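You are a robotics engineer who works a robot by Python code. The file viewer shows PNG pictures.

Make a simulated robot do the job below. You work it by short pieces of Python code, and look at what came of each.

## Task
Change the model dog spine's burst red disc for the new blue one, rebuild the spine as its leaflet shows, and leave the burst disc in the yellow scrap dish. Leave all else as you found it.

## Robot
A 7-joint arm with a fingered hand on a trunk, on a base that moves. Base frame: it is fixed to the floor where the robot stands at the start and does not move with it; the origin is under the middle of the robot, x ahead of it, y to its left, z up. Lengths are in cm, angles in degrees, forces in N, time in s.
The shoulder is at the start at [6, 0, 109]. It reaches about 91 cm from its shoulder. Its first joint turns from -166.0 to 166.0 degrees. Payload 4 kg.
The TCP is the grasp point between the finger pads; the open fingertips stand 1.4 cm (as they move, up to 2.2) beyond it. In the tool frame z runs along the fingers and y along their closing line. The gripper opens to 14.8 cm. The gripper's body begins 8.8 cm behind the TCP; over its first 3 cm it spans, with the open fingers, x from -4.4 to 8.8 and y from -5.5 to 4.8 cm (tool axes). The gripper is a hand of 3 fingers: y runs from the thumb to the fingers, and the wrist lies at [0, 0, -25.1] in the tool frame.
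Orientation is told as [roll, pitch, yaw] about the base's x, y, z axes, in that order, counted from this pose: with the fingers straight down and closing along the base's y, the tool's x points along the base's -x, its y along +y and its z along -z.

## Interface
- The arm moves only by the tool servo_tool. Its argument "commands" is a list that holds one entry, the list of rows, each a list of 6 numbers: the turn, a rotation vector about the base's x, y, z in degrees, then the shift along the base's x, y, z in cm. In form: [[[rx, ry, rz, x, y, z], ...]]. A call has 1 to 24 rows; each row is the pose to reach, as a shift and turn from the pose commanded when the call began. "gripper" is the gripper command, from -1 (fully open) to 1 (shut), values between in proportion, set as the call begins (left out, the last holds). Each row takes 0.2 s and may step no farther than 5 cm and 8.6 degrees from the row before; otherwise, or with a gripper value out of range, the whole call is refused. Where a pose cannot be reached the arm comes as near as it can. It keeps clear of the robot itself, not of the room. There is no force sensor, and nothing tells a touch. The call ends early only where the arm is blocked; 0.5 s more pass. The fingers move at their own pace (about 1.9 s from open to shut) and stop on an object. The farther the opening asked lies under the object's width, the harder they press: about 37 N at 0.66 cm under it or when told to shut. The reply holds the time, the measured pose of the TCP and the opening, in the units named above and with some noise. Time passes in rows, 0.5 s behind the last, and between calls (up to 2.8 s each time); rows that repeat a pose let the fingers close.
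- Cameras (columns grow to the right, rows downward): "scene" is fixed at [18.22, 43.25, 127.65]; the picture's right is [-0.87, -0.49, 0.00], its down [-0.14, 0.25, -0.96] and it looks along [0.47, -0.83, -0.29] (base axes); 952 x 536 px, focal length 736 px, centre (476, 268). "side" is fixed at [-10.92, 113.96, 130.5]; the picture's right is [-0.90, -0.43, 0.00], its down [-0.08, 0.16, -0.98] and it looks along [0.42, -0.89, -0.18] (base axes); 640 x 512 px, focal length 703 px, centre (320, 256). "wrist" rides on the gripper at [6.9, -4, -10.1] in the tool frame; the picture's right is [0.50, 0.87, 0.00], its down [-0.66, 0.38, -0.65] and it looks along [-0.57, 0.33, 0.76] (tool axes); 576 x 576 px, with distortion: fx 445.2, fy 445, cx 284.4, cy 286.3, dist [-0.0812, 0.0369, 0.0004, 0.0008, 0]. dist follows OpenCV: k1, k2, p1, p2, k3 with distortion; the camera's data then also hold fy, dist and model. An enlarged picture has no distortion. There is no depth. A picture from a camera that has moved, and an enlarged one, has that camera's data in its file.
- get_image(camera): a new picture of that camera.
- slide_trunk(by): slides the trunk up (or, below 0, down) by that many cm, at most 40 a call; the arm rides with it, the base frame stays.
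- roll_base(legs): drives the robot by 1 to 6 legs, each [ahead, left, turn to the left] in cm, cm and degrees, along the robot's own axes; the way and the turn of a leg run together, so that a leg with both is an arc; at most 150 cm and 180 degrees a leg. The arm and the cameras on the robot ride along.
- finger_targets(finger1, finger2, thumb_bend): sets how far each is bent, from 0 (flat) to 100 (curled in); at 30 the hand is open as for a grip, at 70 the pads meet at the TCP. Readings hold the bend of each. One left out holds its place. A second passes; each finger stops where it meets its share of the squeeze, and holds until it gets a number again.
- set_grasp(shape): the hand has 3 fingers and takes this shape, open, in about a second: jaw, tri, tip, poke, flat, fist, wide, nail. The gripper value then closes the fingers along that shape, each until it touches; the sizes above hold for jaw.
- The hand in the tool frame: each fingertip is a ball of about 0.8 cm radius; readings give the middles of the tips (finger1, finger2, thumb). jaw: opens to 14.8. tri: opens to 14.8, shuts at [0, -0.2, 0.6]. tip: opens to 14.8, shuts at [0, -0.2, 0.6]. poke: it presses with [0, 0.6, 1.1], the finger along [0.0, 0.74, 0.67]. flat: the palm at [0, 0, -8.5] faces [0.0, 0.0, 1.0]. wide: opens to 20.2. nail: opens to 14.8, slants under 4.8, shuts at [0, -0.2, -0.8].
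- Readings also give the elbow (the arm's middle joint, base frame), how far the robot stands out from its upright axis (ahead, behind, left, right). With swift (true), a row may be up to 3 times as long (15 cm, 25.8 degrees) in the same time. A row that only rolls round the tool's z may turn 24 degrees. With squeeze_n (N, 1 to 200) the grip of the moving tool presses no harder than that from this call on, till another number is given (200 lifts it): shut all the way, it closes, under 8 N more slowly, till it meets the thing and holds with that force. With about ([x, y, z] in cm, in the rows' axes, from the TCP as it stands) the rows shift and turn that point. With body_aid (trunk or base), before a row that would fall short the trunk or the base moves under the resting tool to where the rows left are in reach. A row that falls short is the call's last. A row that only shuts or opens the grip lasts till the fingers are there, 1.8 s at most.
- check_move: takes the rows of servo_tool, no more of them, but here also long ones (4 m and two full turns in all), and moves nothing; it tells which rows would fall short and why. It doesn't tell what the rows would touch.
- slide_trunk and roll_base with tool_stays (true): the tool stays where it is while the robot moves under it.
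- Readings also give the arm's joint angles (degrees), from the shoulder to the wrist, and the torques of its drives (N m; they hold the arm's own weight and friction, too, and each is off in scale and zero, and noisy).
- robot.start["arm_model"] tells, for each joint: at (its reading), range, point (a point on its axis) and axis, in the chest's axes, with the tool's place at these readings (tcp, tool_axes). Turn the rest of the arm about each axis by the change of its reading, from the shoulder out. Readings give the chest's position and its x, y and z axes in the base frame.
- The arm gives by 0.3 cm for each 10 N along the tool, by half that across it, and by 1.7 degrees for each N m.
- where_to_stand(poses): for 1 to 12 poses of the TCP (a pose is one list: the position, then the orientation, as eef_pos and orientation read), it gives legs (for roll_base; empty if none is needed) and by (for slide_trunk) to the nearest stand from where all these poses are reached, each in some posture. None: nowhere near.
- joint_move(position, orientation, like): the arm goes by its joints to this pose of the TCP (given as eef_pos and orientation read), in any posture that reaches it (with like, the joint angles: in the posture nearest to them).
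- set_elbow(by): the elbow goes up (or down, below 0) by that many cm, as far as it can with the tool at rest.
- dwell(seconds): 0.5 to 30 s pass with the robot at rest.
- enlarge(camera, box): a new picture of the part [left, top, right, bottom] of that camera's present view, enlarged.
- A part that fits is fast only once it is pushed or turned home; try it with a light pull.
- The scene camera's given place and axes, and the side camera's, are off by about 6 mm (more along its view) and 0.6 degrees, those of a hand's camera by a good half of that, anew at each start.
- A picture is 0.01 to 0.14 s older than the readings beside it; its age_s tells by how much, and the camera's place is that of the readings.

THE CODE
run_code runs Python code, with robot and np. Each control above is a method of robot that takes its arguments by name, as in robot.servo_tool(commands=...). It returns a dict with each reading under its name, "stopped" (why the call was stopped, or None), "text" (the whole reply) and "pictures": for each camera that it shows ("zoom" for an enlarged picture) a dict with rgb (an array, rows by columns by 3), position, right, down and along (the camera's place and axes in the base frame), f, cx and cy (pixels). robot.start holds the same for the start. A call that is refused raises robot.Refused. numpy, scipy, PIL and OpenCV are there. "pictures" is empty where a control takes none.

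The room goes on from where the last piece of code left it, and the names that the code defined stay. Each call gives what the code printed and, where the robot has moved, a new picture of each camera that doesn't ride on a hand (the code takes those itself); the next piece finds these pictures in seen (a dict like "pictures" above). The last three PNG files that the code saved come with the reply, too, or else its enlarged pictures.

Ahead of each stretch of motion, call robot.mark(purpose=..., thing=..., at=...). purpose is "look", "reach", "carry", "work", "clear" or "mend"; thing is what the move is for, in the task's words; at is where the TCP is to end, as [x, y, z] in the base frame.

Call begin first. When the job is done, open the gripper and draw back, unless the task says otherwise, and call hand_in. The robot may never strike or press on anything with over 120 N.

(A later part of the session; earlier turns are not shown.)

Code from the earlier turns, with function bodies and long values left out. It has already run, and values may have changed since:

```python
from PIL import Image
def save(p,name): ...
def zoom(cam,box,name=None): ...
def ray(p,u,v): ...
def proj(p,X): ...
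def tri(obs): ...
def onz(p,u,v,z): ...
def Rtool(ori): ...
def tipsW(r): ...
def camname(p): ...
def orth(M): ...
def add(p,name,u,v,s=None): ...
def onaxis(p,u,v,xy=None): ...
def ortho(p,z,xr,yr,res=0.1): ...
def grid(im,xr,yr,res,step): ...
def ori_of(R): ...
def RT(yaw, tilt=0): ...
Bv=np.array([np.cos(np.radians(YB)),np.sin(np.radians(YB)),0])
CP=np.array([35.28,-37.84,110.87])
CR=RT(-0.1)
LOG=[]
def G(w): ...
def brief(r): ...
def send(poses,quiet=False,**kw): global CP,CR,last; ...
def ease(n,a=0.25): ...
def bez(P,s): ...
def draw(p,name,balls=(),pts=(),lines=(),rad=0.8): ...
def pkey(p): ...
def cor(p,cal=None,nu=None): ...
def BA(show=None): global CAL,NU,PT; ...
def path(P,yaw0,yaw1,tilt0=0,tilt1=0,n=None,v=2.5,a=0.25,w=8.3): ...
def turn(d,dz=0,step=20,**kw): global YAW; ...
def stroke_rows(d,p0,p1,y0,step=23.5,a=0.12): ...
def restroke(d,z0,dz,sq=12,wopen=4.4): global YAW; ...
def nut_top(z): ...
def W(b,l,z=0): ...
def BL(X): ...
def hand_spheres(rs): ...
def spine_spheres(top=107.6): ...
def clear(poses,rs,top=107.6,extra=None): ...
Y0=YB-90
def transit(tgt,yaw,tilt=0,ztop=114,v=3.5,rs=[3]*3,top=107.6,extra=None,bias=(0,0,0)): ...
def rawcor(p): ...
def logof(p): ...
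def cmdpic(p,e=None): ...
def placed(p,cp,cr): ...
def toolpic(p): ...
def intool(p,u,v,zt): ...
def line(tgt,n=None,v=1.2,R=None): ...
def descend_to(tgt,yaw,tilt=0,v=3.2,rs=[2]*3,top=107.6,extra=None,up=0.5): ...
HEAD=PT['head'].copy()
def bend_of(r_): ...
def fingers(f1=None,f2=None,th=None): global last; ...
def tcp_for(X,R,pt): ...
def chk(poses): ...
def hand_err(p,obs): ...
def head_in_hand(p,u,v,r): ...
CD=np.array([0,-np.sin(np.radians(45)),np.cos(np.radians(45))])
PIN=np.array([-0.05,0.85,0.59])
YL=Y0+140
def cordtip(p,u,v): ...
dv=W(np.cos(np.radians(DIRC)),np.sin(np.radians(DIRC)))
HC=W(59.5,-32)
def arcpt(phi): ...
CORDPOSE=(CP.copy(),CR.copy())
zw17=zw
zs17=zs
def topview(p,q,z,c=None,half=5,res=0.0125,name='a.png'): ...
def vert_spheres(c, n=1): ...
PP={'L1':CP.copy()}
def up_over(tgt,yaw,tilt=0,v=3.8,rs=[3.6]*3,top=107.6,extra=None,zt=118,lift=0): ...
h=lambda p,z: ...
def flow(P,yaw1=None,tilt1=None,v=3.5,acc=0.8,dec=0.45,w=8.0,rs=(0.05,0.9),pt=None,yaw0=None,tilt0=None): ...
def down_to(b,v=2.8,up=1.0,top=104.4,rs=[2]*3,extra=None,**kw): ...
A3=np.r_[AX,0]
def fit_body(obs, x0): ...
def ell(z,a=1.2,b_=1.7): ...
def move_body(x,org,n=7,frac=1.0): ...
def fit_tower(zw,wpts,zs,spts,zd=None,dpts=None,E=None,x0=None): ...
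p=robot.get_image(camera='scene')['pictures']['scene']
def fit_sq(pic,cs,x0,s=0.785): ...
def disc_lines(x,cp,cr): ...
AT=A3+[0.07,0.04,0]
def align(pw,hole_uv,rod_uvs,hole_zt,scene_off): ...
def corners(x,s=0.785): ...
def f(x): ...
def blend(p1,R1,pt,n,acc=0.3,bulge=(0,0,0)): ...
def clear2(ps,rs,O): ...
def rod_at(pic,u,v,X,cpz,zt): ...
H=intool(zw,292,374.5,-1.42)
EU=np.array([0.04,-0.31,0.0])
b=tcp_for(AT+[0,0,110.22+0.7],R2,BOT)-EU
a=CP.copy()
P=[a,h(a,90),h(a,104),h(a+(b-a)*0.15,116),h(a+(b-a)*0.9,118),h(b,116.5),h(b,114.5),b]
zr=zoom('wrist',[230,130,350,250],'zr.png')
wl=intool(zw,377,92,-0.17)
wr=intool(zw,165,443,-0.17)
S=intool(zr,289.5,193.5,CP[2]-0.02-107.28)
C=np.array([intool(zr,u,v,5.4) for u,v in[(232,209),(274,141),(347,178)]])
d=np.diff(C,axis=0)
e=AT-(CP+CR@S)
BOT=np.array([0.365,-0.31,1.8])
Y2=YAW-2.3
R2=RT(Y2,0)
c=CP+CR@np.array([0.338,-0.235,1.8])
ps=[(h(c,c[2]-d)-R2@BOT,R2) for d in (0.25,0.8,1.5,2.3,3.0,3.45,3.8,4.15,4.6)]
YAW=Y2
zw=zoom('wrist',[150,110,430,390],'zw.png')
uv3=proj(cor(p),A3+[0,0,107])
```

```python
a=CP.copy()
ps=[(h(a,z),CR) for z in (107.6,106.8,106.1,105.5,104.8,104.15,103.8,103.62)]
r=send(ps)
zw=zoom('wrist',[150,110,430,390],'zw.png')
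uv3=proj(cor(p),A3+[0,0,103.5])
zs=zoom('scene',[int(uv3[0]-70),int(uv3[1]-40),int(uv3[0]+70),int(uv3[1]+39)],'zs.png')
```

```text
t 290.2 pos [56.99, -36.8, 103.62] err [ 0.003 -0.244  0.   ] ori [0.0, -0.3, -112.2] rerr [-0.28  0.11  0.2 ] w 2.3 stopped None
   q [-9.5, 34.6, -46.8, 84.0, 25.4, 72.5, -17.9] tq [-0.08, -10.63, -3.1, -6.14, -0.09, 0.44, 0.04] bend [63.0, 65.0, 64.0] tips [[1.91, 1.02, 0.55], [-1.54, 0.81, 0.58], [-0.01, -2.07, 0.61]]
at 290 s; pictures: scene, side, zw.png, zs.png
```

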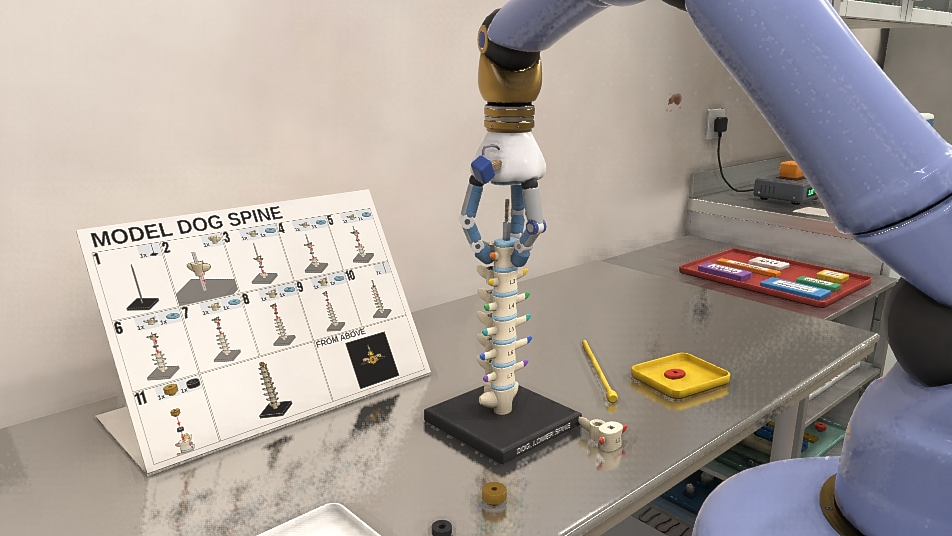

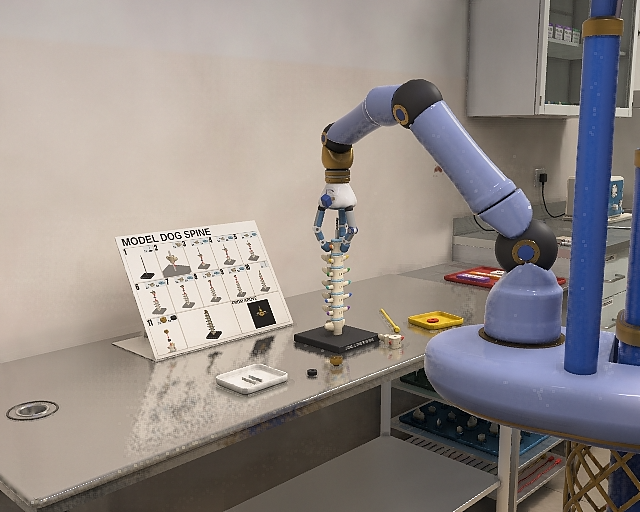

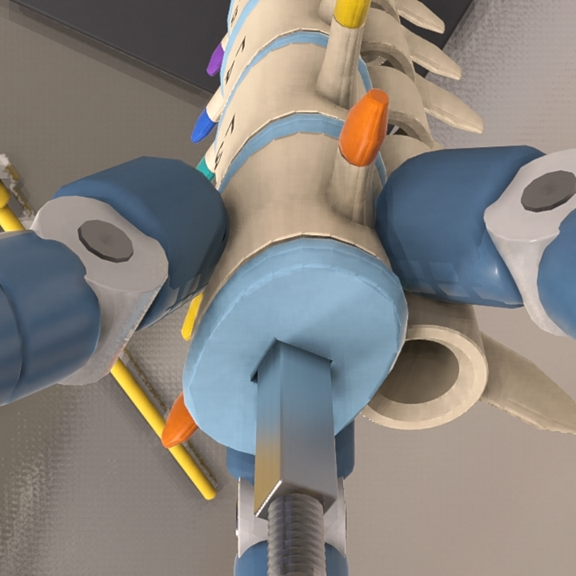

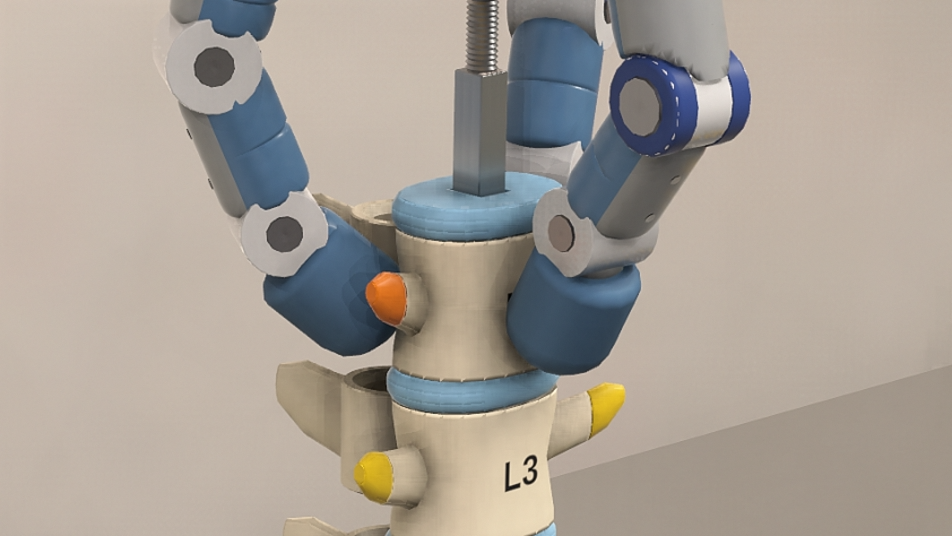

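```python
L1P=np.array(PP['L1'],float);print(L1P)
a=CP.copy();b=L1P+[0.05,0.1,0.1]
P=[a,h(a,107),h(a,110),h(a-4*Bv,111),W(51,-19,110),W(51.5,-22,97),h(b,89),h(b,85),b]
ps=flow(P,yaw1=Y0,tilt1=0,v=3.5,acc=0.6,dec=0.35,rs=(0.3,0.8))
c=clear(ps,[3.8]*3,105.0)
if c[:,0].min()>0.3:
    robot.mark(purpose='clear',thing='vertebra L2 with its disc',at=[float(x) for x in np.round(ps[3][0],2)])
    r=send([(CP,CR)],gripper=G(5.9))
    if min(abs(t[0]) for t in r['fingertips'][:2])>2.7:
        robot.mark(purpose='reach',thing='vertebra L1',at=[float(x) for x in np.round(L1P,2)])
        r=send(ps);YAW=Y0;TILT=0
    zw=zoom('wrist',[150,110,430,390],'zw.png')
    zs=zoom('scene',[int(uv3[0]-70),int(uv3[1]-40),int(uv3[0]+70),int(uv3[1]+39)],'zs.png')
```

```text
[ 42.551 -37.532  81.7  ]
clear spine [1.1 1.3 1.8 1.4 2.1 3.4 4.5 5.6 6.4 7.  7.2 7.3 7.2 7.2 7.1 7.1 7.2 7.1] min over table 0.3
t 291.6 pos [56.98, -36.79, 103.62] err [-0.007 -0.234  0.   ] ori [0.0, -0.3, -112.2] rerr [-0.28  0.11  0.2 ] w 5.88 stopped None
   q [-9.5, 34.5, -46.8, 84.1, 25.4, 72.4, -17.9] tq [0.13, -10.47, -3.02, -6.74, -0.03, 0.08, -0.02] bend [54.0, 54.0, 54.0] tips [[3.35, 1.93, 0.61], [-3.27, 1.79, 0.66], [0.06, -3.69, 0.63]]
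t 295.6 pos [42.76, -37.59, 81.85] err [ 0.159 -0.158  0.05 ] ori [0.0, 0.1, -108.2] rerr [ 0.09 -0.03  0.4 ] w 5.88 stopped None
   q [4.2, 37.5, -31.3, 123.6, 40.7, 29.3, -48.4] tq [0.33, -9.8, -2.19, -3.27, 0.08, 0.01, -0.08] bend [54.0, 54.0, 54.0] tips [[3.35, 1.93, 0.61], [-3.27, 1.93, 0.62], [0.06, -3.69, 0.63]]
at 296 s; pictures: scene, side, zw.png, zs.png
```

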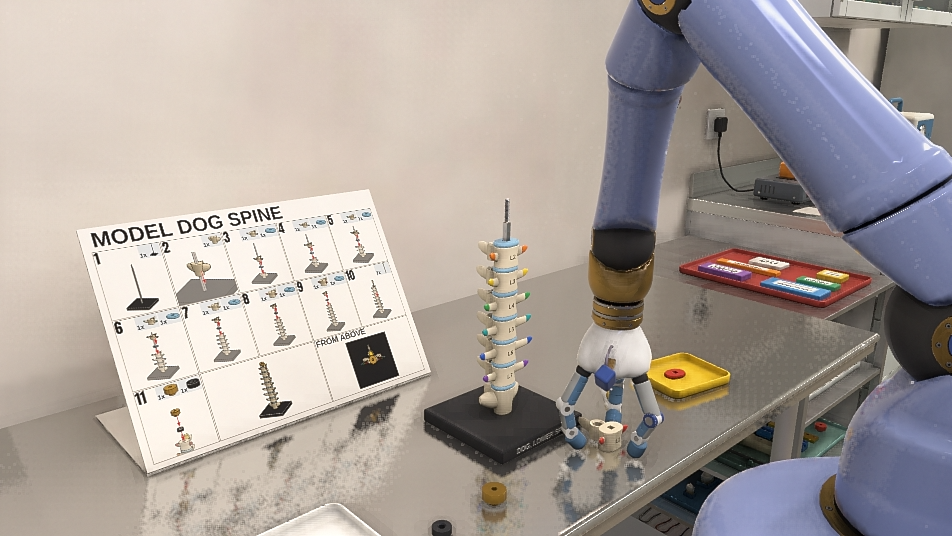

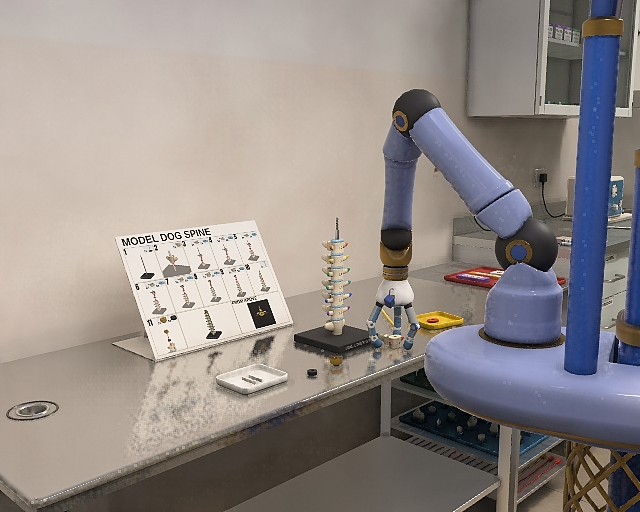

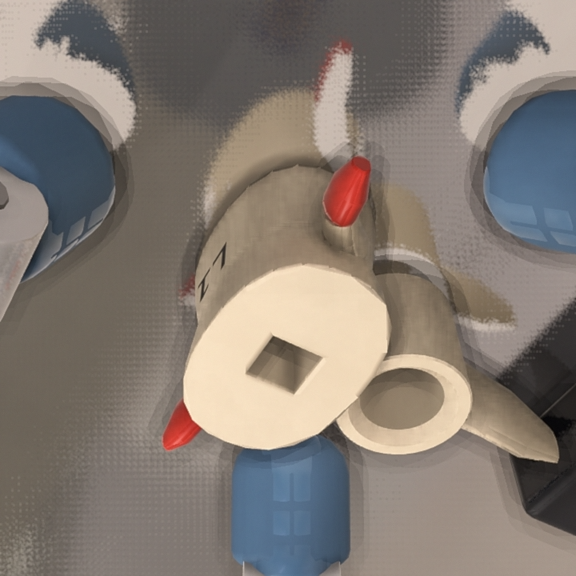

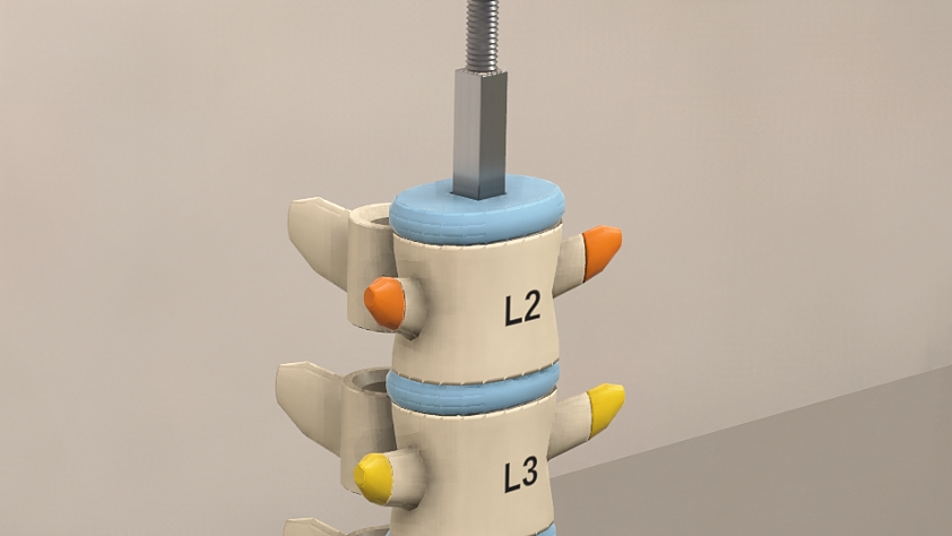

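```python
x1=fit_sq(zw,[(273,333),(325,356),(296,395),(245,373)],[0,0,-0.8,0,0,0])
H=intool(zw,284.7,364.2,-0.76);print(H)
if np.hypot(*H[:2])>0.2:
    r=send([(CP+CR@np.array([H[0]*0.7,H[1]*0.7,0.03]),CR)])
r=send([(CP,CR)],gripper=1,squeeze_n=10)
zw=zoom('wrist',[150,110,430,390],'zw.png')
```

```text
[-0.   -0.12 -0.84 -1.58 -0.84 -1.26] 0.15
[-0.056 -0.092 -0.76 ]
t 297.3 pos [42.76, -37.6, 81.86] err [ 0.159 -0.168  0.06 ] ori [0.0, 0.1, -108.2] rerr [ 0.09 -0.03  0.4 ] w 2.36 stopped None
   q [4.2, 37.5, -31.3, 123.6, 40.7, 29.3, -48.5] tq [0.39, -9.3, -1.93, -3.78, 0.06, 0.03, -0.06] bend [63.0, 62.0, 66.0] tips [[1.94, 1.06, 0.5], [-1.96, 1.22, 0.48], [-0.05, -1.57, 0.57]]
at 297 s; pictures: scene, side, zw.png
```

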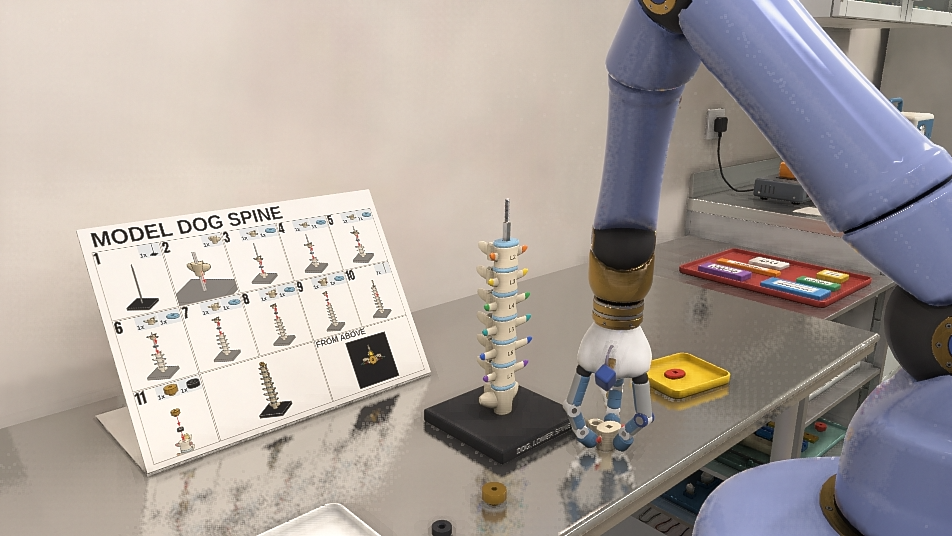

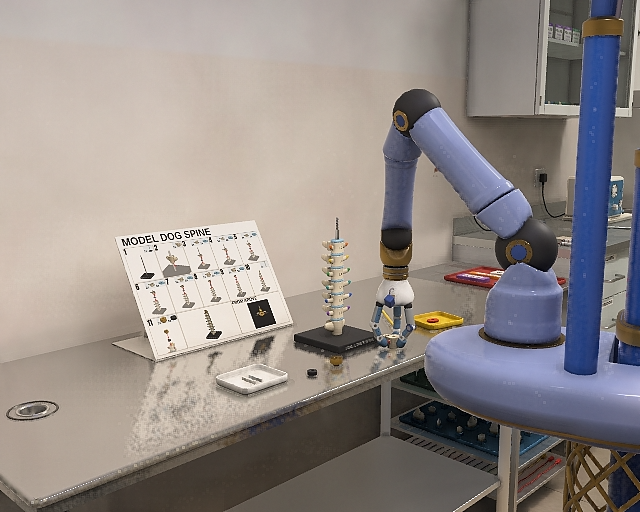

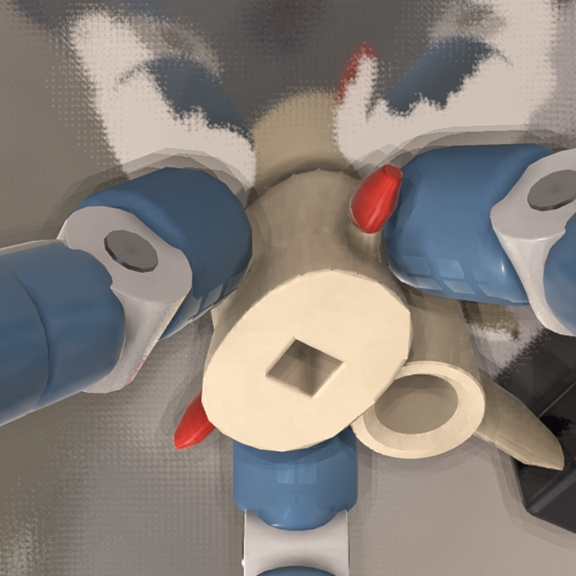

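```python
x1=fit_sq(zw,[(296,338),(346,363),(313,398),(265,374)],[0,0,-0.8,0,0,0])
H=intool(zw,305,368.3,-0.8);print(H)
BOT=np.array([H[0],H[1],1.8]);Y2=Y0+0.7+x1[5];R2=RT(Y2,0)
EU=np.array([0.045,-0.31,0.0])
b=tcp_for(AT+[0,0,110.22+0.7],R2,BOT)-EU;print(b)
a=CP.copy()
P=[a,h(a,90),h(a,105),h(a+(b-a)*0.1,117),h(a+(b-a)*0.9,118),h(b,116.5),h(b,114.5),b]
ps=flow(P,yaw1=Y2,tilt1=0,v=3.5,acc=0.55,dec=0.3)
clear(ps,[2.2,2.2,1.6],105.0,vert_spheres(np.array([0.0,0.2,0.5])))
robot.mark(purpose='carry',thing='vertebra L1',at=[float(x) for x in np.round(h(b,106.82),2)])
r=send(ps);YAW=Y2
zw=zoom('wrist',[150,110,430,390],'zw.png')
uv3=proj(cor(p),A3+[0,0,111.5])
zs=zoom('scene',[int(uv3[0]-70),int(uv3[1]-40),int(uv3[0]+70),int(uv3[1]+39)],'zs.png')
zr=zoom('wrist',[230,130,350,250],'zr.png')
```

```text
[ 0.06  0.16 -0.82 -1.59  2.6   2.06] 0.22
[ 0.048  0.164 -0.8  ]
[ 56.682 -36.111 112.72 ]
clear spine [7.2 7.1 7.1 6.8 6.8 6.7 6.5 6.2 5.7 5.3 5.5 4.4 4.  3.9 3.8 3.6 2.9 1.9 1.1 0.5 0.1] min over table -0.04
t 302.0 pos [56.78, -36.29, 112.81] err [ 0.098 -0.179  0.09 ] ori [-0.2, 0.1, -106.0] rerr [ 0.15  0.16 -0.16] w 2.27 stopped None
   q [-8.7, 30.9, -48.2, 72.4, 22.6, 86.4, -20.8] tq [-0.34, -10.6, -2.57, -6.88, -0.04, 0.15, 0.02] bend [63.0, 62.0, 66.0] tips [[1.9, 1.08, 0.57], [-1.98, 1.2, 0.6], [-0.05, -1.57, 0.57]]
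at 302 s; pictures: scene, side, zw.png, zs.png, zr.png
```

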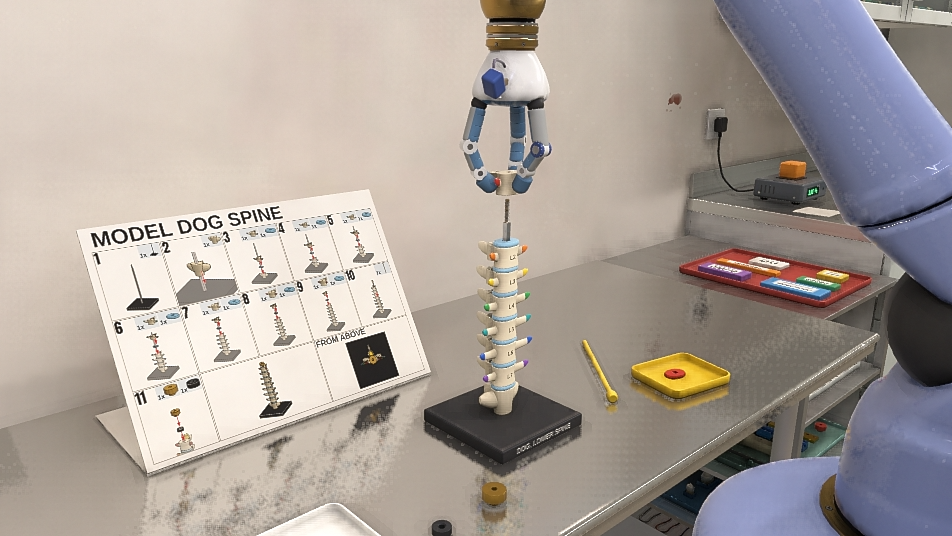

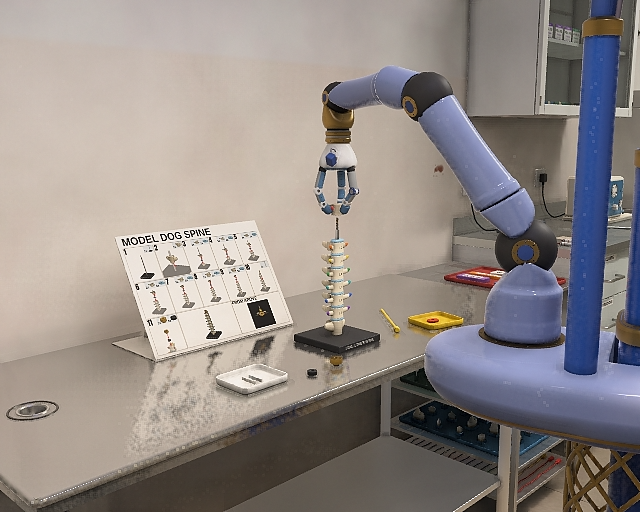

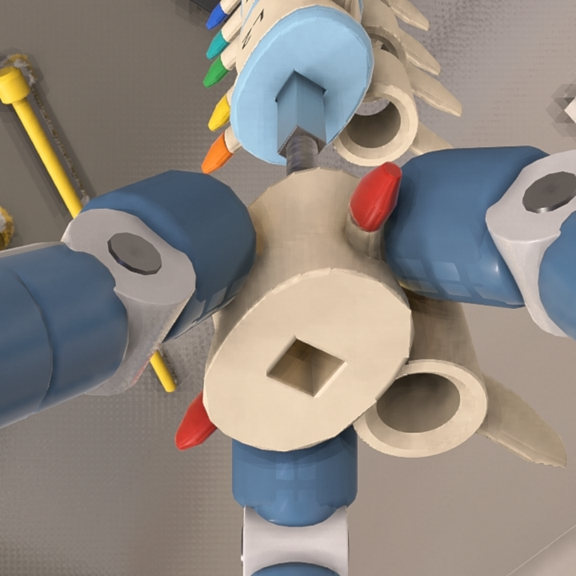

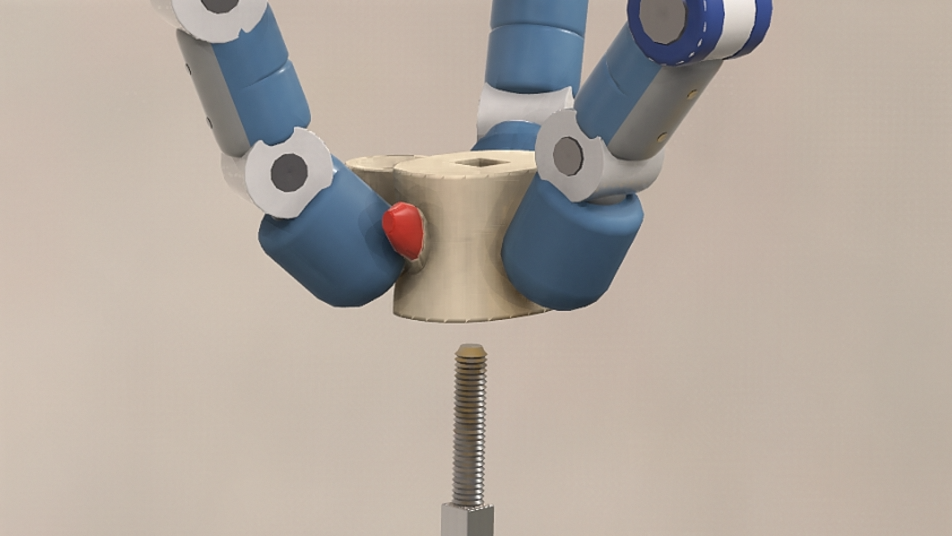

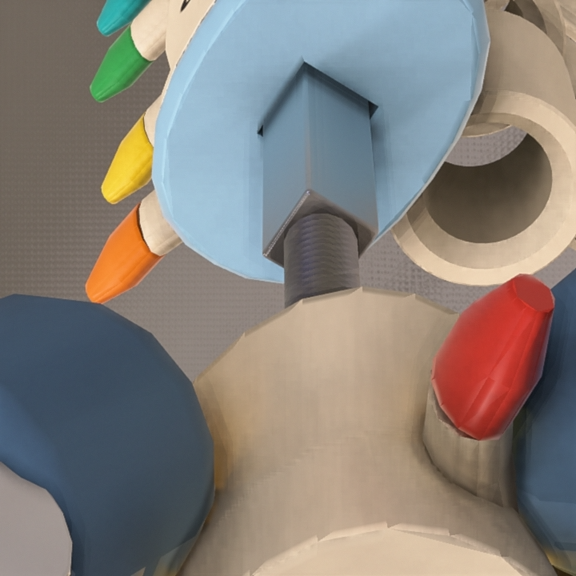

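```python
x1=fit_sq(zw,[(297,337),(347,362),(314,397),(266,373)],[0,0,-0.8,0,0,0])
S=intool(zr,320,243.5,CP[2]-0.0-107.28);print('rod',S)
C=np.array([intool(zr,u,v,5.44) for u,v in[(262,257),(310,189),(378,230)]]);d=np.diff(C,axis=0);print(np.degrees(np.arctan2(d[:,1],d[:,0])),np.linalg.norm(d,axis=1))
e=AT-(CP+CR@S);e[2]=0;print(e)
topview(zr,placed(zr,CP+e,CR),CP[2]-1.78,c=BL(AT)[:2],half=2,res=0.007,name='b.png')
```

```text
[ 0.07  0.16 -0.81 -1.6   2.68  2.02] 0.22
rod [0.08  0.212 5.44 ]
[ 2.743 92.741] [0.697 0.648]
[-0.01  -0.328  0.   ]
at 302 s; pictures: b.png
```

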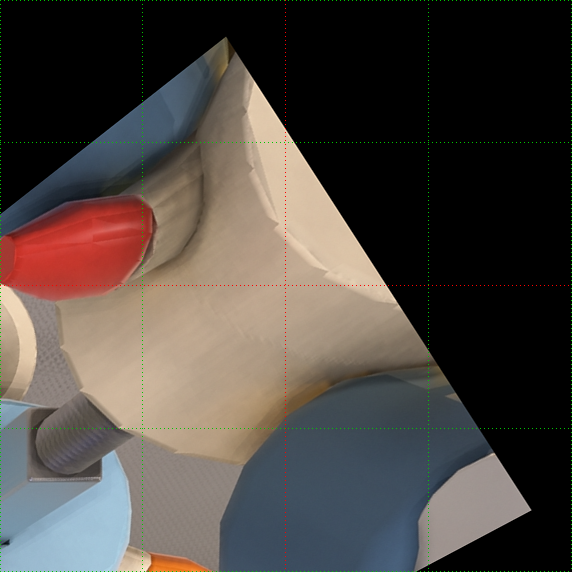

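```python
a=CP+CR@np.array([0.06,0.075,0])
ps=[(h(a,a[2]-d),CR) for d in (0.25,0.8,1.5,2.3,3.0,3.45,3.8,4.15,4.6)]
r=send(ps)
zw=zoom('wrist',[150,110,430,390],'zw.png')
uv3=proj(cor(p),A3+[0,0,107])
zs=zoom('scene',[int(uv3[0]-70),int(uv3[1]-40),int(uv3[0]+70),int(uv3[1]+39)],'zs.png')
```

```text
t 304.2 pos [56.94, -36.35, 108.14] err [ 0.17  -0.276  0.02 ] ori [-0.2, 0.1, -106.0] rerr [ 0.15  0.16 -0.16] w 2.21 stopped None
   q [-10.3, 32.5, -48.8, 79.3, 24.3, 79.2, -22.6] tq [-0.06, -10.41, -2.75, -6.63, 0.02, -0.22, -0.03] bend [63.0, 62.0, 66.0] tips [[1.86, 0.95, 0.52], [-1.91, 1.09, 0.64], [-0.05, -1.57, 0.57]]
at 304 s; pictures: scene, side, zw.png, zs.png
```

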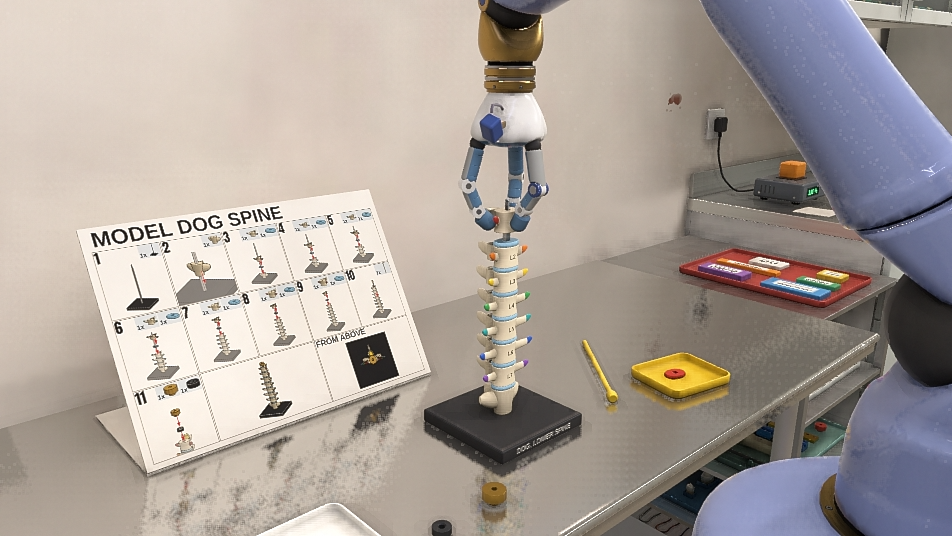

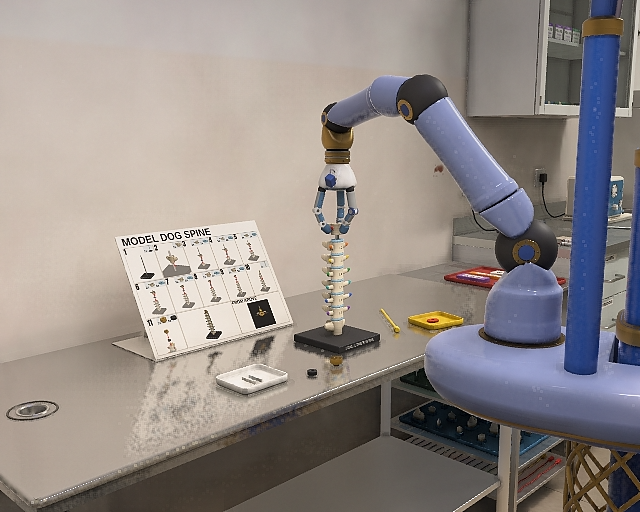

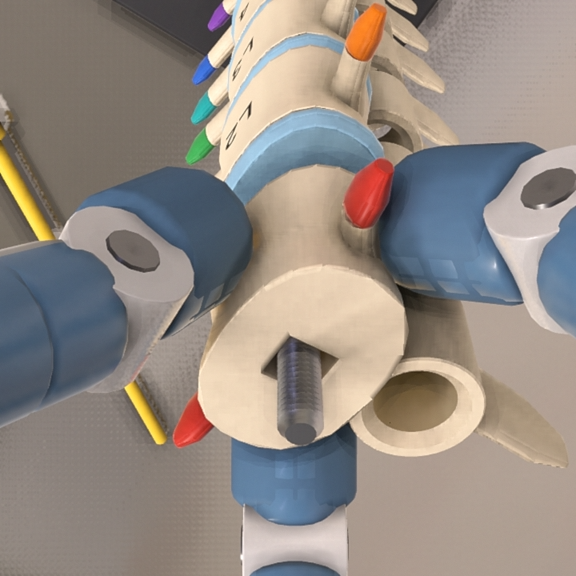

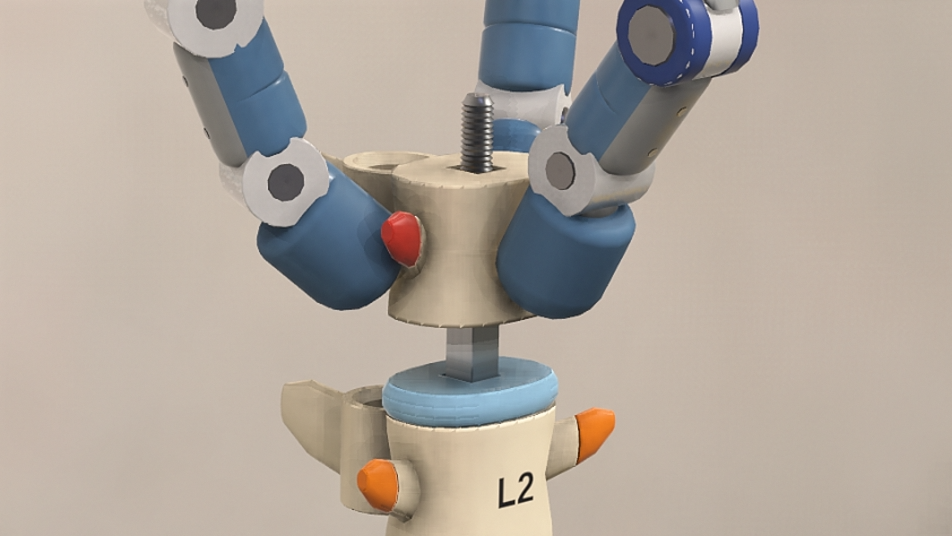

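```python
a=CP-0.03*Bv
r=send([(h(a,z),CR) for z in (107.75,107.25,106.95,106.8)])
zs=zoom('scene',[int(uv3[0]-70),int(uv3[1]-40),int(uv3[0]+70),int(uv3[1]+39)],'zs.png')
print(CORDPOSE,dv,HC,CD,PIN,YL,HEAD)
for cp,cr,rd in LOG:
    if 78<rd['time_s']<127: print(round(rd['time_s'],1),np.round(BL(cp+cr@PIN),2),np.round(ori_of(cr),1),rd['gripper_width'],rd['bend'],rd['fingertips'],np.round(rd['joint_angles'] if 'joint_angles' in rd else [v for k,v in rd.items() if 'angles' in k][0]))
Image.fromarray(zw17['rgb']).save('a.png');Image.fromarray(zs17['rgb']).save('b.png')
```

```text
t 305.4 pos [56.91, -36.17, 106.9] err [ 0.168 -0.106  0.1  ] ori [-0.2, 0.1, -106.0] rerr [ 0.15  0.16 -0.16] w 2.21 stopped None
   q [-10.4, 32.8, -48.4, 81.0, 24.5, 77.2, -22.9] tq [0.24, -9.98, -2.81, -6.31, -0.09, 0.06, -0.04] bend [63.0, 62.0, 66.0] tips [[1.86, 0.95, 0.52], [-1.91, 1.08, 0.52], [-0.05, -1.57, 0.57]]
(array([ 46.499, -49.917,  81.767]), array([[-0.854, -0.496,  0.161],
       [-0.521,  0.812, -0.264],
       [ 0.   , -0.309, -0.951]])) [ 0.521 -0.854  0.   ] [ 46.186 -49.307   0.   ] [ 0.    -0.707  0.707] [-0.05  0.85  0.59] 31.400000000000006 [ 58.786 -37.108 108.581]
79.2 [ 66.34 -16.48 112.01] [   0.     0.  -108.6] 4.25 [59.0, 58.0, 59.0] [[2.48, 1.46, 0.62], [-2.6, 1.45, 0.65], [0.02, -3.0, 0.57]] [  2.  27. -30.  72.  13.  84. -12.]
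80.5 [ 66.24 -16.2  108.41] [   0.     0.  -108.6] 4.25 [59.0, 58.0, 59.0] [[2.48, 1.46, 0.62], [-2.6, 1.45, 0.65], [0.02, -3.0, 0.57]] [  1.  27. -29.  78.  13.  78. -12.]
82.0 [ 66.24 -16.2  108.41] [   0.     0.  -108.6] 1.54 [65.0, 65.0, 66.0] [[1.53, 0.9, 0.57], [-1.49, 0.93, 0.67], [0.06, -1.5, 0.57]] [  1.  27. -29.  78.  13.  78. -12.]
83.4 [ 66.24 -16.2  112.21] [   0.     0.  -108.6] 1.39 [67.0, 67.0, 67.0] [[1.35, 0.75, 0.47], [-1.21, 0.72, 0.52], [-0.03, -1.29, 0.64]] [  2.  27. -29.  72.  12.  84. -11.]
87.9 [53.85  4.45 81.16] [   0.     0.  -108.6] 1.38 [67.0, 68.0, 67.0] [[1.34, 0.67, 0.42], [-1.13, 0.66, 0.5], [-0.03, -1.21, 0.5]] [-19.  38. -14. 115.  18.  30.  10.]
89.4 [53.85  4.45 81.16] [   0.     0.  -108.6] 4.38 [58.0, 59.0, 58.0] [[2.6, 1.46, 0.59], [-2.43, 1.3, 0.63], [0.0, -2.86, 0.65]] [-19.  38. -14. 115.  18.  30.  11.]
94.7 [ 67.87 -16.99 112.41] [   0.     0.  -168.6] 4.3 [58.0, 59.0, 58.0] [[2.51, 1.46, 0.53], [-2.43, 1.3, 0.63], [0.0, -2.86, 0.65]] [ -2.  34. -40.  65.  21.  89.  44.]
99.0 [ 67.87 -16.99 111.81] [   0.     0.  -168.6] 3.19 [66.0, 66.0, 55.0] [[2.05, 1.19, -0.8], [-2.09, 1.27, -0.77], [0.04, -2.37, -0.78]] [ -2.  33. -40.  66.  20.  88.  44.]
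102.7 [ 67.5  -16.37 110.59] [  45.     0.  -108.6] 5.78 [63.0, 63.0, 45.0] [[1.93, 1.24, 0.18], [-2.01, 1.17, 0.26], [-0.03, -5.82, 0.75]] [-14.   1. -37. 122.  16.  12. -18.]
105.4 [ 67.51 -16.13 108.11] [  45.     0.  -108.6] 8.93 [59.0, 59.0, 31.0] [[2.51, 1.38, 0.62], [-2.37, 1.43, 0.56], [-0.02, -8.64, 0.46]] [-10.   3. -33. 125.  30.   9. -32.]
106.3 [ 67.62 -16.18 108.03] [  45.     0.  -108.6] 9.2 [59.0, 59.0, 31.0] [[2.51, 1.38, 0.62], [-2.37, 1.43, 0.56], [-0.02, -9.04, 0.26]] [ -9.   4. -33. 124.  32.   9. -33.]
109.0 [ 67.62 -16.18 111.03] [  45.     0.  -108.6] 8.57 [66.0, 65.0, 30.0] [[1.29, 0.92, 0.59], [-1.43, 0.78, 0.59], [-0.01, -9.11, 0.33]] [-15.   1. -38. 121.  13.  14. -15.]
111.3 [ 67.62 -16.18 125.03] [  45.     0.  -108.6] 8.57 [66.0, 65.0, 30.0] [[1.29, 0.92, 0.59], [-1.43, 0.78, 0.59], [-0.01, -9.11, 0.33]] [-14.  -6. -33. 102.  -3.  38.   0.]
116.1 [ 63.5 -34.5 105. ] [  8.    0.  -28.6] 8.59 [66.0, 65.0, 30.0] [[1.29, 0.92, 0.59], [-1.5, 1.0, 0.7], [-0.01, -9.11, 0.33]] [  23.   38.  -40.   72.   31.   83. -125.]
121.4 [ 59.54 -32.04  81.94] [-18.   -0.   31.4] 8.41 [66.0, 65.0, 30.0] [[1.43, 0.71, 0.61], [-1.54, 0.83, 0.64], [-0.01, -9.11, 0.33]] [  31.   37.   -9.  117.   -8.   10. -151.]
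122.6 [ 59.54 -32.04  80.89] [-18.   -0.   31.4] 8.47 [66.0, 66.0, 30.0] [[1.29, 0.83, 0.6], [-1.43, 0.77, 0.6], [-0.01, -9.11, 0.33]] [  31.   38.   -9.  116.   -8.    9. -151.]
123.5 [ 59.54 -32.04  80.64] [-18.   -0.   31.4] 8.42 [66.0, 67.0, 30.0] [[1.43, 0.7, 0.65], [-1.3, 0.68, 0.69], [-0.01, -9.11, 0.33]] [  31.   39.   -9.  116.   -8.    9. -151.]
124.2 [ 59.54 -32.04  80.94] [-18.   -0.   31.4] 8.51 [66.0, 66.0, 30.0] [[1.4, 0.79, 0.74], [-1.3, 0.68, 0.69], [-0.01, -9.11, 0.33]] [  31.   38.   -9.  116.   -8.    9. -151.]
126.8 [ 59.54 -32.04  86.94] [-18.   -0.   31.4] 8.79 [60.0, 60.0, 30.0] [[2.28, 1.32, 0.59], [-2.35, 1.3, 0.58], [-0.01, -8.63, 0.46]] [  32.   30.   -8.  116.   -9.   17. -151.]
at 305 s; pictures: scene, side, zs.png, a.png, b.png
```

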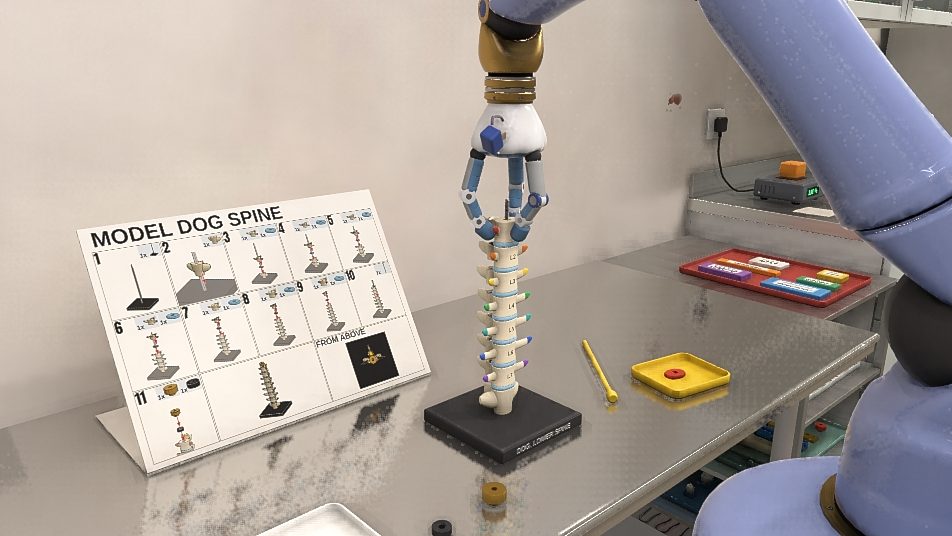

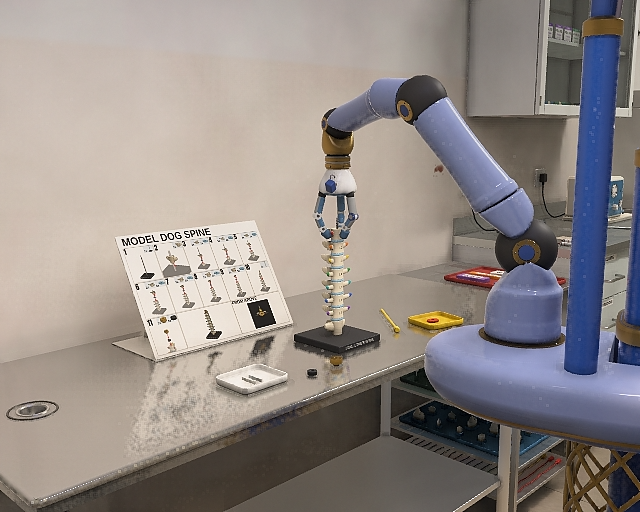

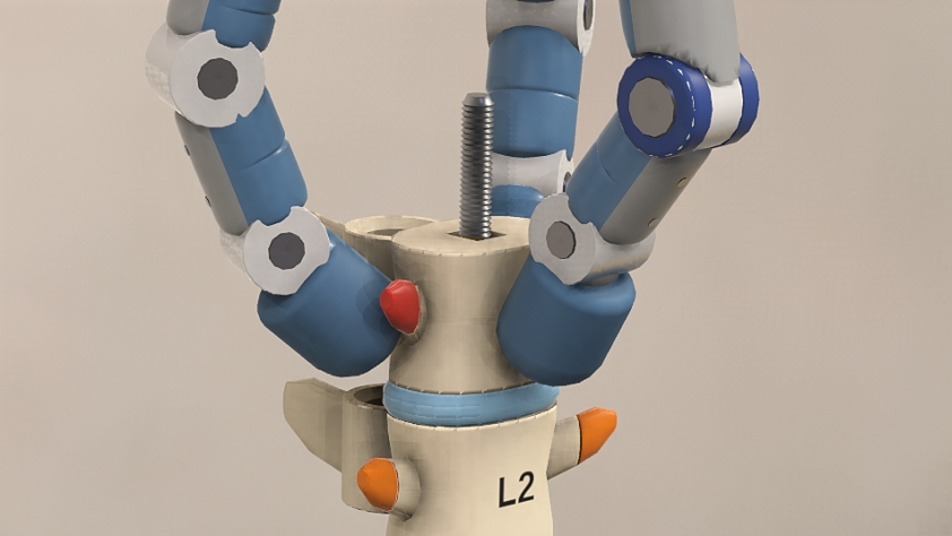

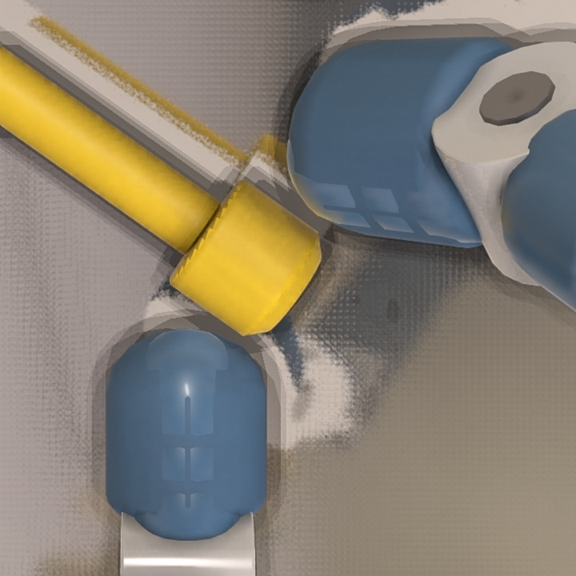

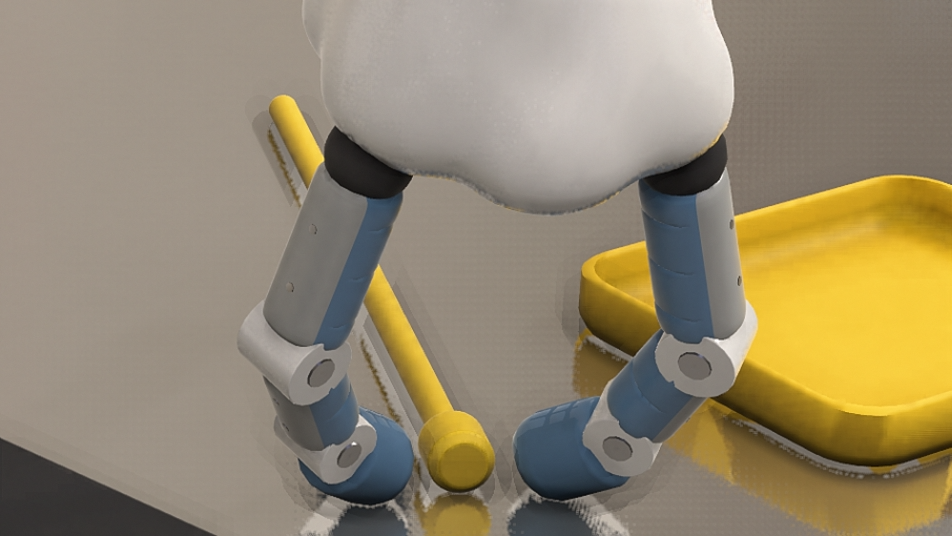

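```python
CPc,CRc=CORDPOSE
PINC=np.array([0,0.8,0.6])
a=CP.copy();b=CPc+[0,0,2.3]
P=[a,h(a,110),h(a,113),h(a-5*Bv,113.5),W(52,-20,111),W(53,-31,99),h(b,91),h(b,87),b]
ps=flow(P,yaw1=YL,tilt1=-18,v=3.5,acc=0.6,dec=0.35,w=8.2,rs=(0.2,0.93))
c=clear(ps,[3.8]*3,107.6)
for pp,R in ps: print(np.round(BL(pp)-np.r_[BL(AT)[:2],0],1),np.round(ori_of(R)[[0,2]]),end=' | ')
print(len(ps));chk(ps[:24])
uvc=proj(cor(p),h(HC,80.8))
zc=zoom('scene',[int(uvc[0]-60),int(uvc[1]-62),int(uvc[0]+60),int(uvc[1]+12)],'zc.png')
```

```text
clear spine [0.9 1.2 1.9 2.  2.4 3.3 4.2 5.  5.3 5.3 5.1 4.8 4.4 4.3 3.9 3.8 3.8 3.7 4.  4.1 4.7 4.8 5.1 4.9 4.8 4.8] min over table 2.01
[ -0.3   0.3 107.4] [   0. -106.] | [ -0.4   0.3 108.6] [   0. -106.] | [ -1.    0.2 110.2] [   0. -106.] | [ -3.   -0.6 111.1] [   0. -106.] | [ -5.3  -2.1 110.5] [  -0. -104.] | [ -6.7  -3.5 109.2] [ -1. -96.] | [ -7.6  -4.7 108. ] [ -2. -88.] | [ -8.2  -5.8 106.7] [ -3. -80.] | [ -8.6  -6.9 105.5] [ -4. -72.] | [ -8.9  -7.8 104.3] [ -5. -64.] | [ -9.   -8.7 103.1] [ -7. -56.] | [ -9.1  -9.5 101.9] [ -8. -48.] | [ -9.  -10.3 100.7] [ -9. -40.] | [ -8.9 -11.1  99.4] [-10. -32.] | [ -8.8 -11.8  98.2] [-11. -24.] | [ -8.6 -12.6  96.9] [-12. -16.] | [ -8.3 -13.2  95.6] [-13.  -8.] | [ -7.9 -13.9  94.2] [-14.   0.] | [ -7.5 -14.5  92.7] [-15.   8.] | [ -7.  -15.1  91. ] [-16.  16.] | [ -6.4 -15.6  89.2] [-17.  24.] | [ -6.  -15.9  87.5] [-18.  30.] | [ -5.7 -16.1  86.2] [-18.  31.] | [ -5.6 -16.1  85.1] [-18.  31.] | [ -5.6 -16.1  84.4] [-18.  31.] | [ -5.5 -16.1  84.1] [-18.  31.] | 26
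every row is in reach
fingertips at the last pose, as now bent (base frame): [[44.5, -50.3, 84.3], [47.7, -48.3, 84.3], [47.4, -51.5, 85.0]]
at 305 s; pictures: scene, side, zc.png
```

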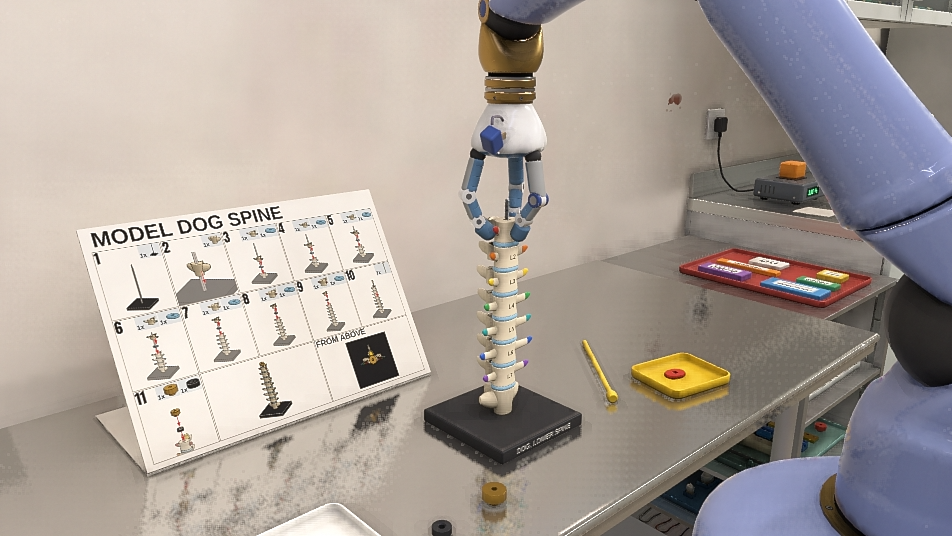

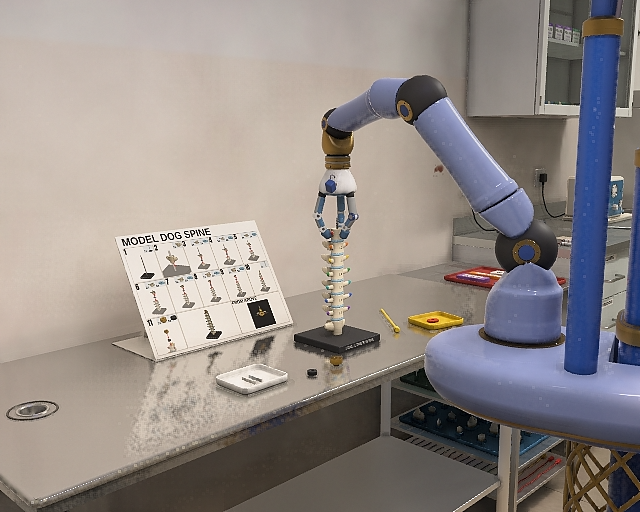

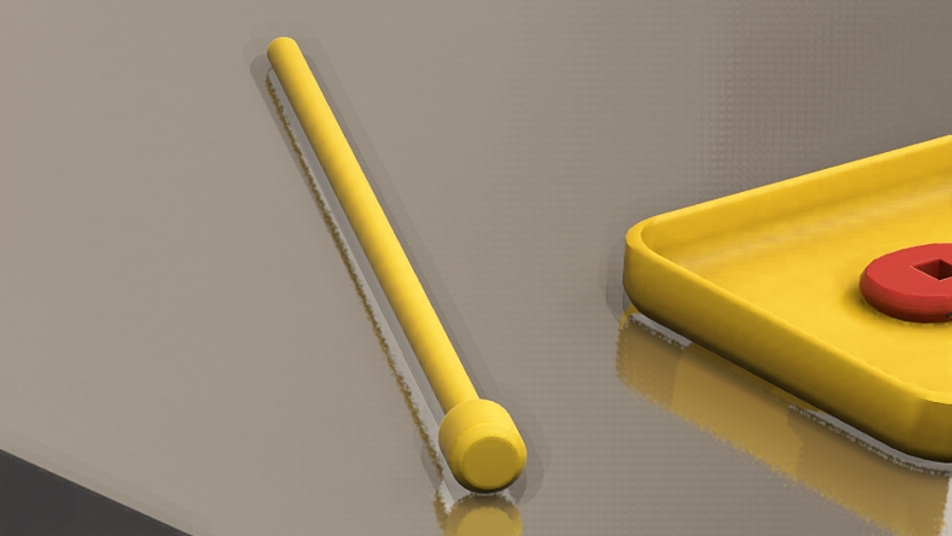

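```python
Hn=onz(cor(zc),490,461,80.78);Ho=onz(cor(zs17),466,465,80.78);Tn=onz(cor(zc),282,50,80.4);print(BL(Hn),BL(Ho),BL(Tn),np.degrees(np.arctan2(*(Tn-Hn)[1::-1])),np.degrees(np.arctan2(dv[1],dv[0])))
b=CPc+[0,0,2.3]+(Hn-Ho)*0.7
P=[a,h(a,110),h(a,113),h(a-5*Bv,113.5),W(52,-20,111),W(53,-31,99),h(b,91),h(b,87),b]
ps=flow(P,yaw1=YL,tilt1=-18,v=3.8,acc=0.8,dec=0.6,w=8.4,rs=(0.16,0.97))
c=clear(ps,[3.8]*3,107.6);print(len(ps))
if c[:,0].min()>0.5 and len(ps)<=24:
    robot.mark(purpose='clear',thing='vertebra L1',at=[float(x) for x in np.round(ps[3][0],2)])
    r=send([(CP,CR)],gripper=G(5.6))
    if min(abs(t[0]) for t in r['fingertips'][:2])>2.7:
        robot.mark(purpose='reach',thing='yellow cord',at=[float(x) for x in np.round(CPc,2)])
        r=send(ps,squeeze_n=8);YAW=YL;TILT=-18
        r=fingers(60,60,41)
    zw=zoom('wrist',[150,110,430,390],'zw.png')
    zs=zoom('scene',[int(uv3[0]-70),int(uv3[1]-40),int(uv3[0]+70),int(uv3[1]+39)],'zs.png')
    zc=zoom('scene',[int(uvc[0]-60),int(uvc[1]-55),int(uvc[0]+60),int(uvc[1]+13)],'zc.png')
```

```text
[ 59.088 -31.802  80.78 ] [ 59.026 -31.83   80.78 ] [ 75.694 -45.986  80.4  ] -59.10261841070305 -58.599999999999994
clear spine [0.9 1.3 2.  2.2 3.2 4.  4.5 4.9 5.  4.9 4.7 4.4 4.3 3.9 4.  3.7 3.9 3.8 4.3 4.5 4.8 4.8 4.8] min over table 2.01
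23
t 306.9 pos [56.76, -36.3, 106.67] err [ 0.018 -0.236 -0.13 ] ori [-0.2, 0.1, -106.0] rerr [ 0.15  0.16 -0.16] w 5.82 stopped None
   q [-10.4, 32.8, -48.3, 81.2, 24.6, 77.0, -22.9] tq [0.11, -10.18, -3.03, -6.78, 0.02, 0.1, -0.05] bend [55.0, 55.0, 54.0] tips [[3.21, 1.8, 0.62], [-3.18, 1.78, 0.57], [0.02, -3.6, 0.59]]
t 311.8 pos [46.64, -50.02, 84.06] err [ 0.093 -0.108 -0.007] ori [-18.0, 0.3, 31.7] rerr [-0.16  0.26  0.3 ] w 5.82 stopped None
   q [30.5, 35.3, -9.1, 116.6, -6.9, 11.8, -152.4] tq [0.19, -11.19, -0.89, -4.48, 0.04, -0.51, -0.02] bend [55.0, 55.0, 54.0] tips [[3.21, 1.8, 0.62], [-3.18, 1.78, 0.57], [0.02, -3.6, 0.59]]
t 312.9 pos [46.62, -50.02, 84.09] err [ 0.073 -0.108  0.023] ori [-18.2, 0.2, 31.6] rerr [-0.28  0.07  0.2 ] w 6.24 stopped None
   q [30.5, 35.2, -9.1, 116.6, -6.8, 11.8, -152.4] tq [-0.05, -10.52, -0.96, -4.78, -0.04, -0.36, -0.04] bend [60.0, 60.0, 44.0] tips [[2.21, 1.39, 0.55], [-2.26, 1.31, 0.64], [0.08, -6.13, 0.72]]
at 313 s; pictures: scene, side, zw.png, zs.png, zc.png
```

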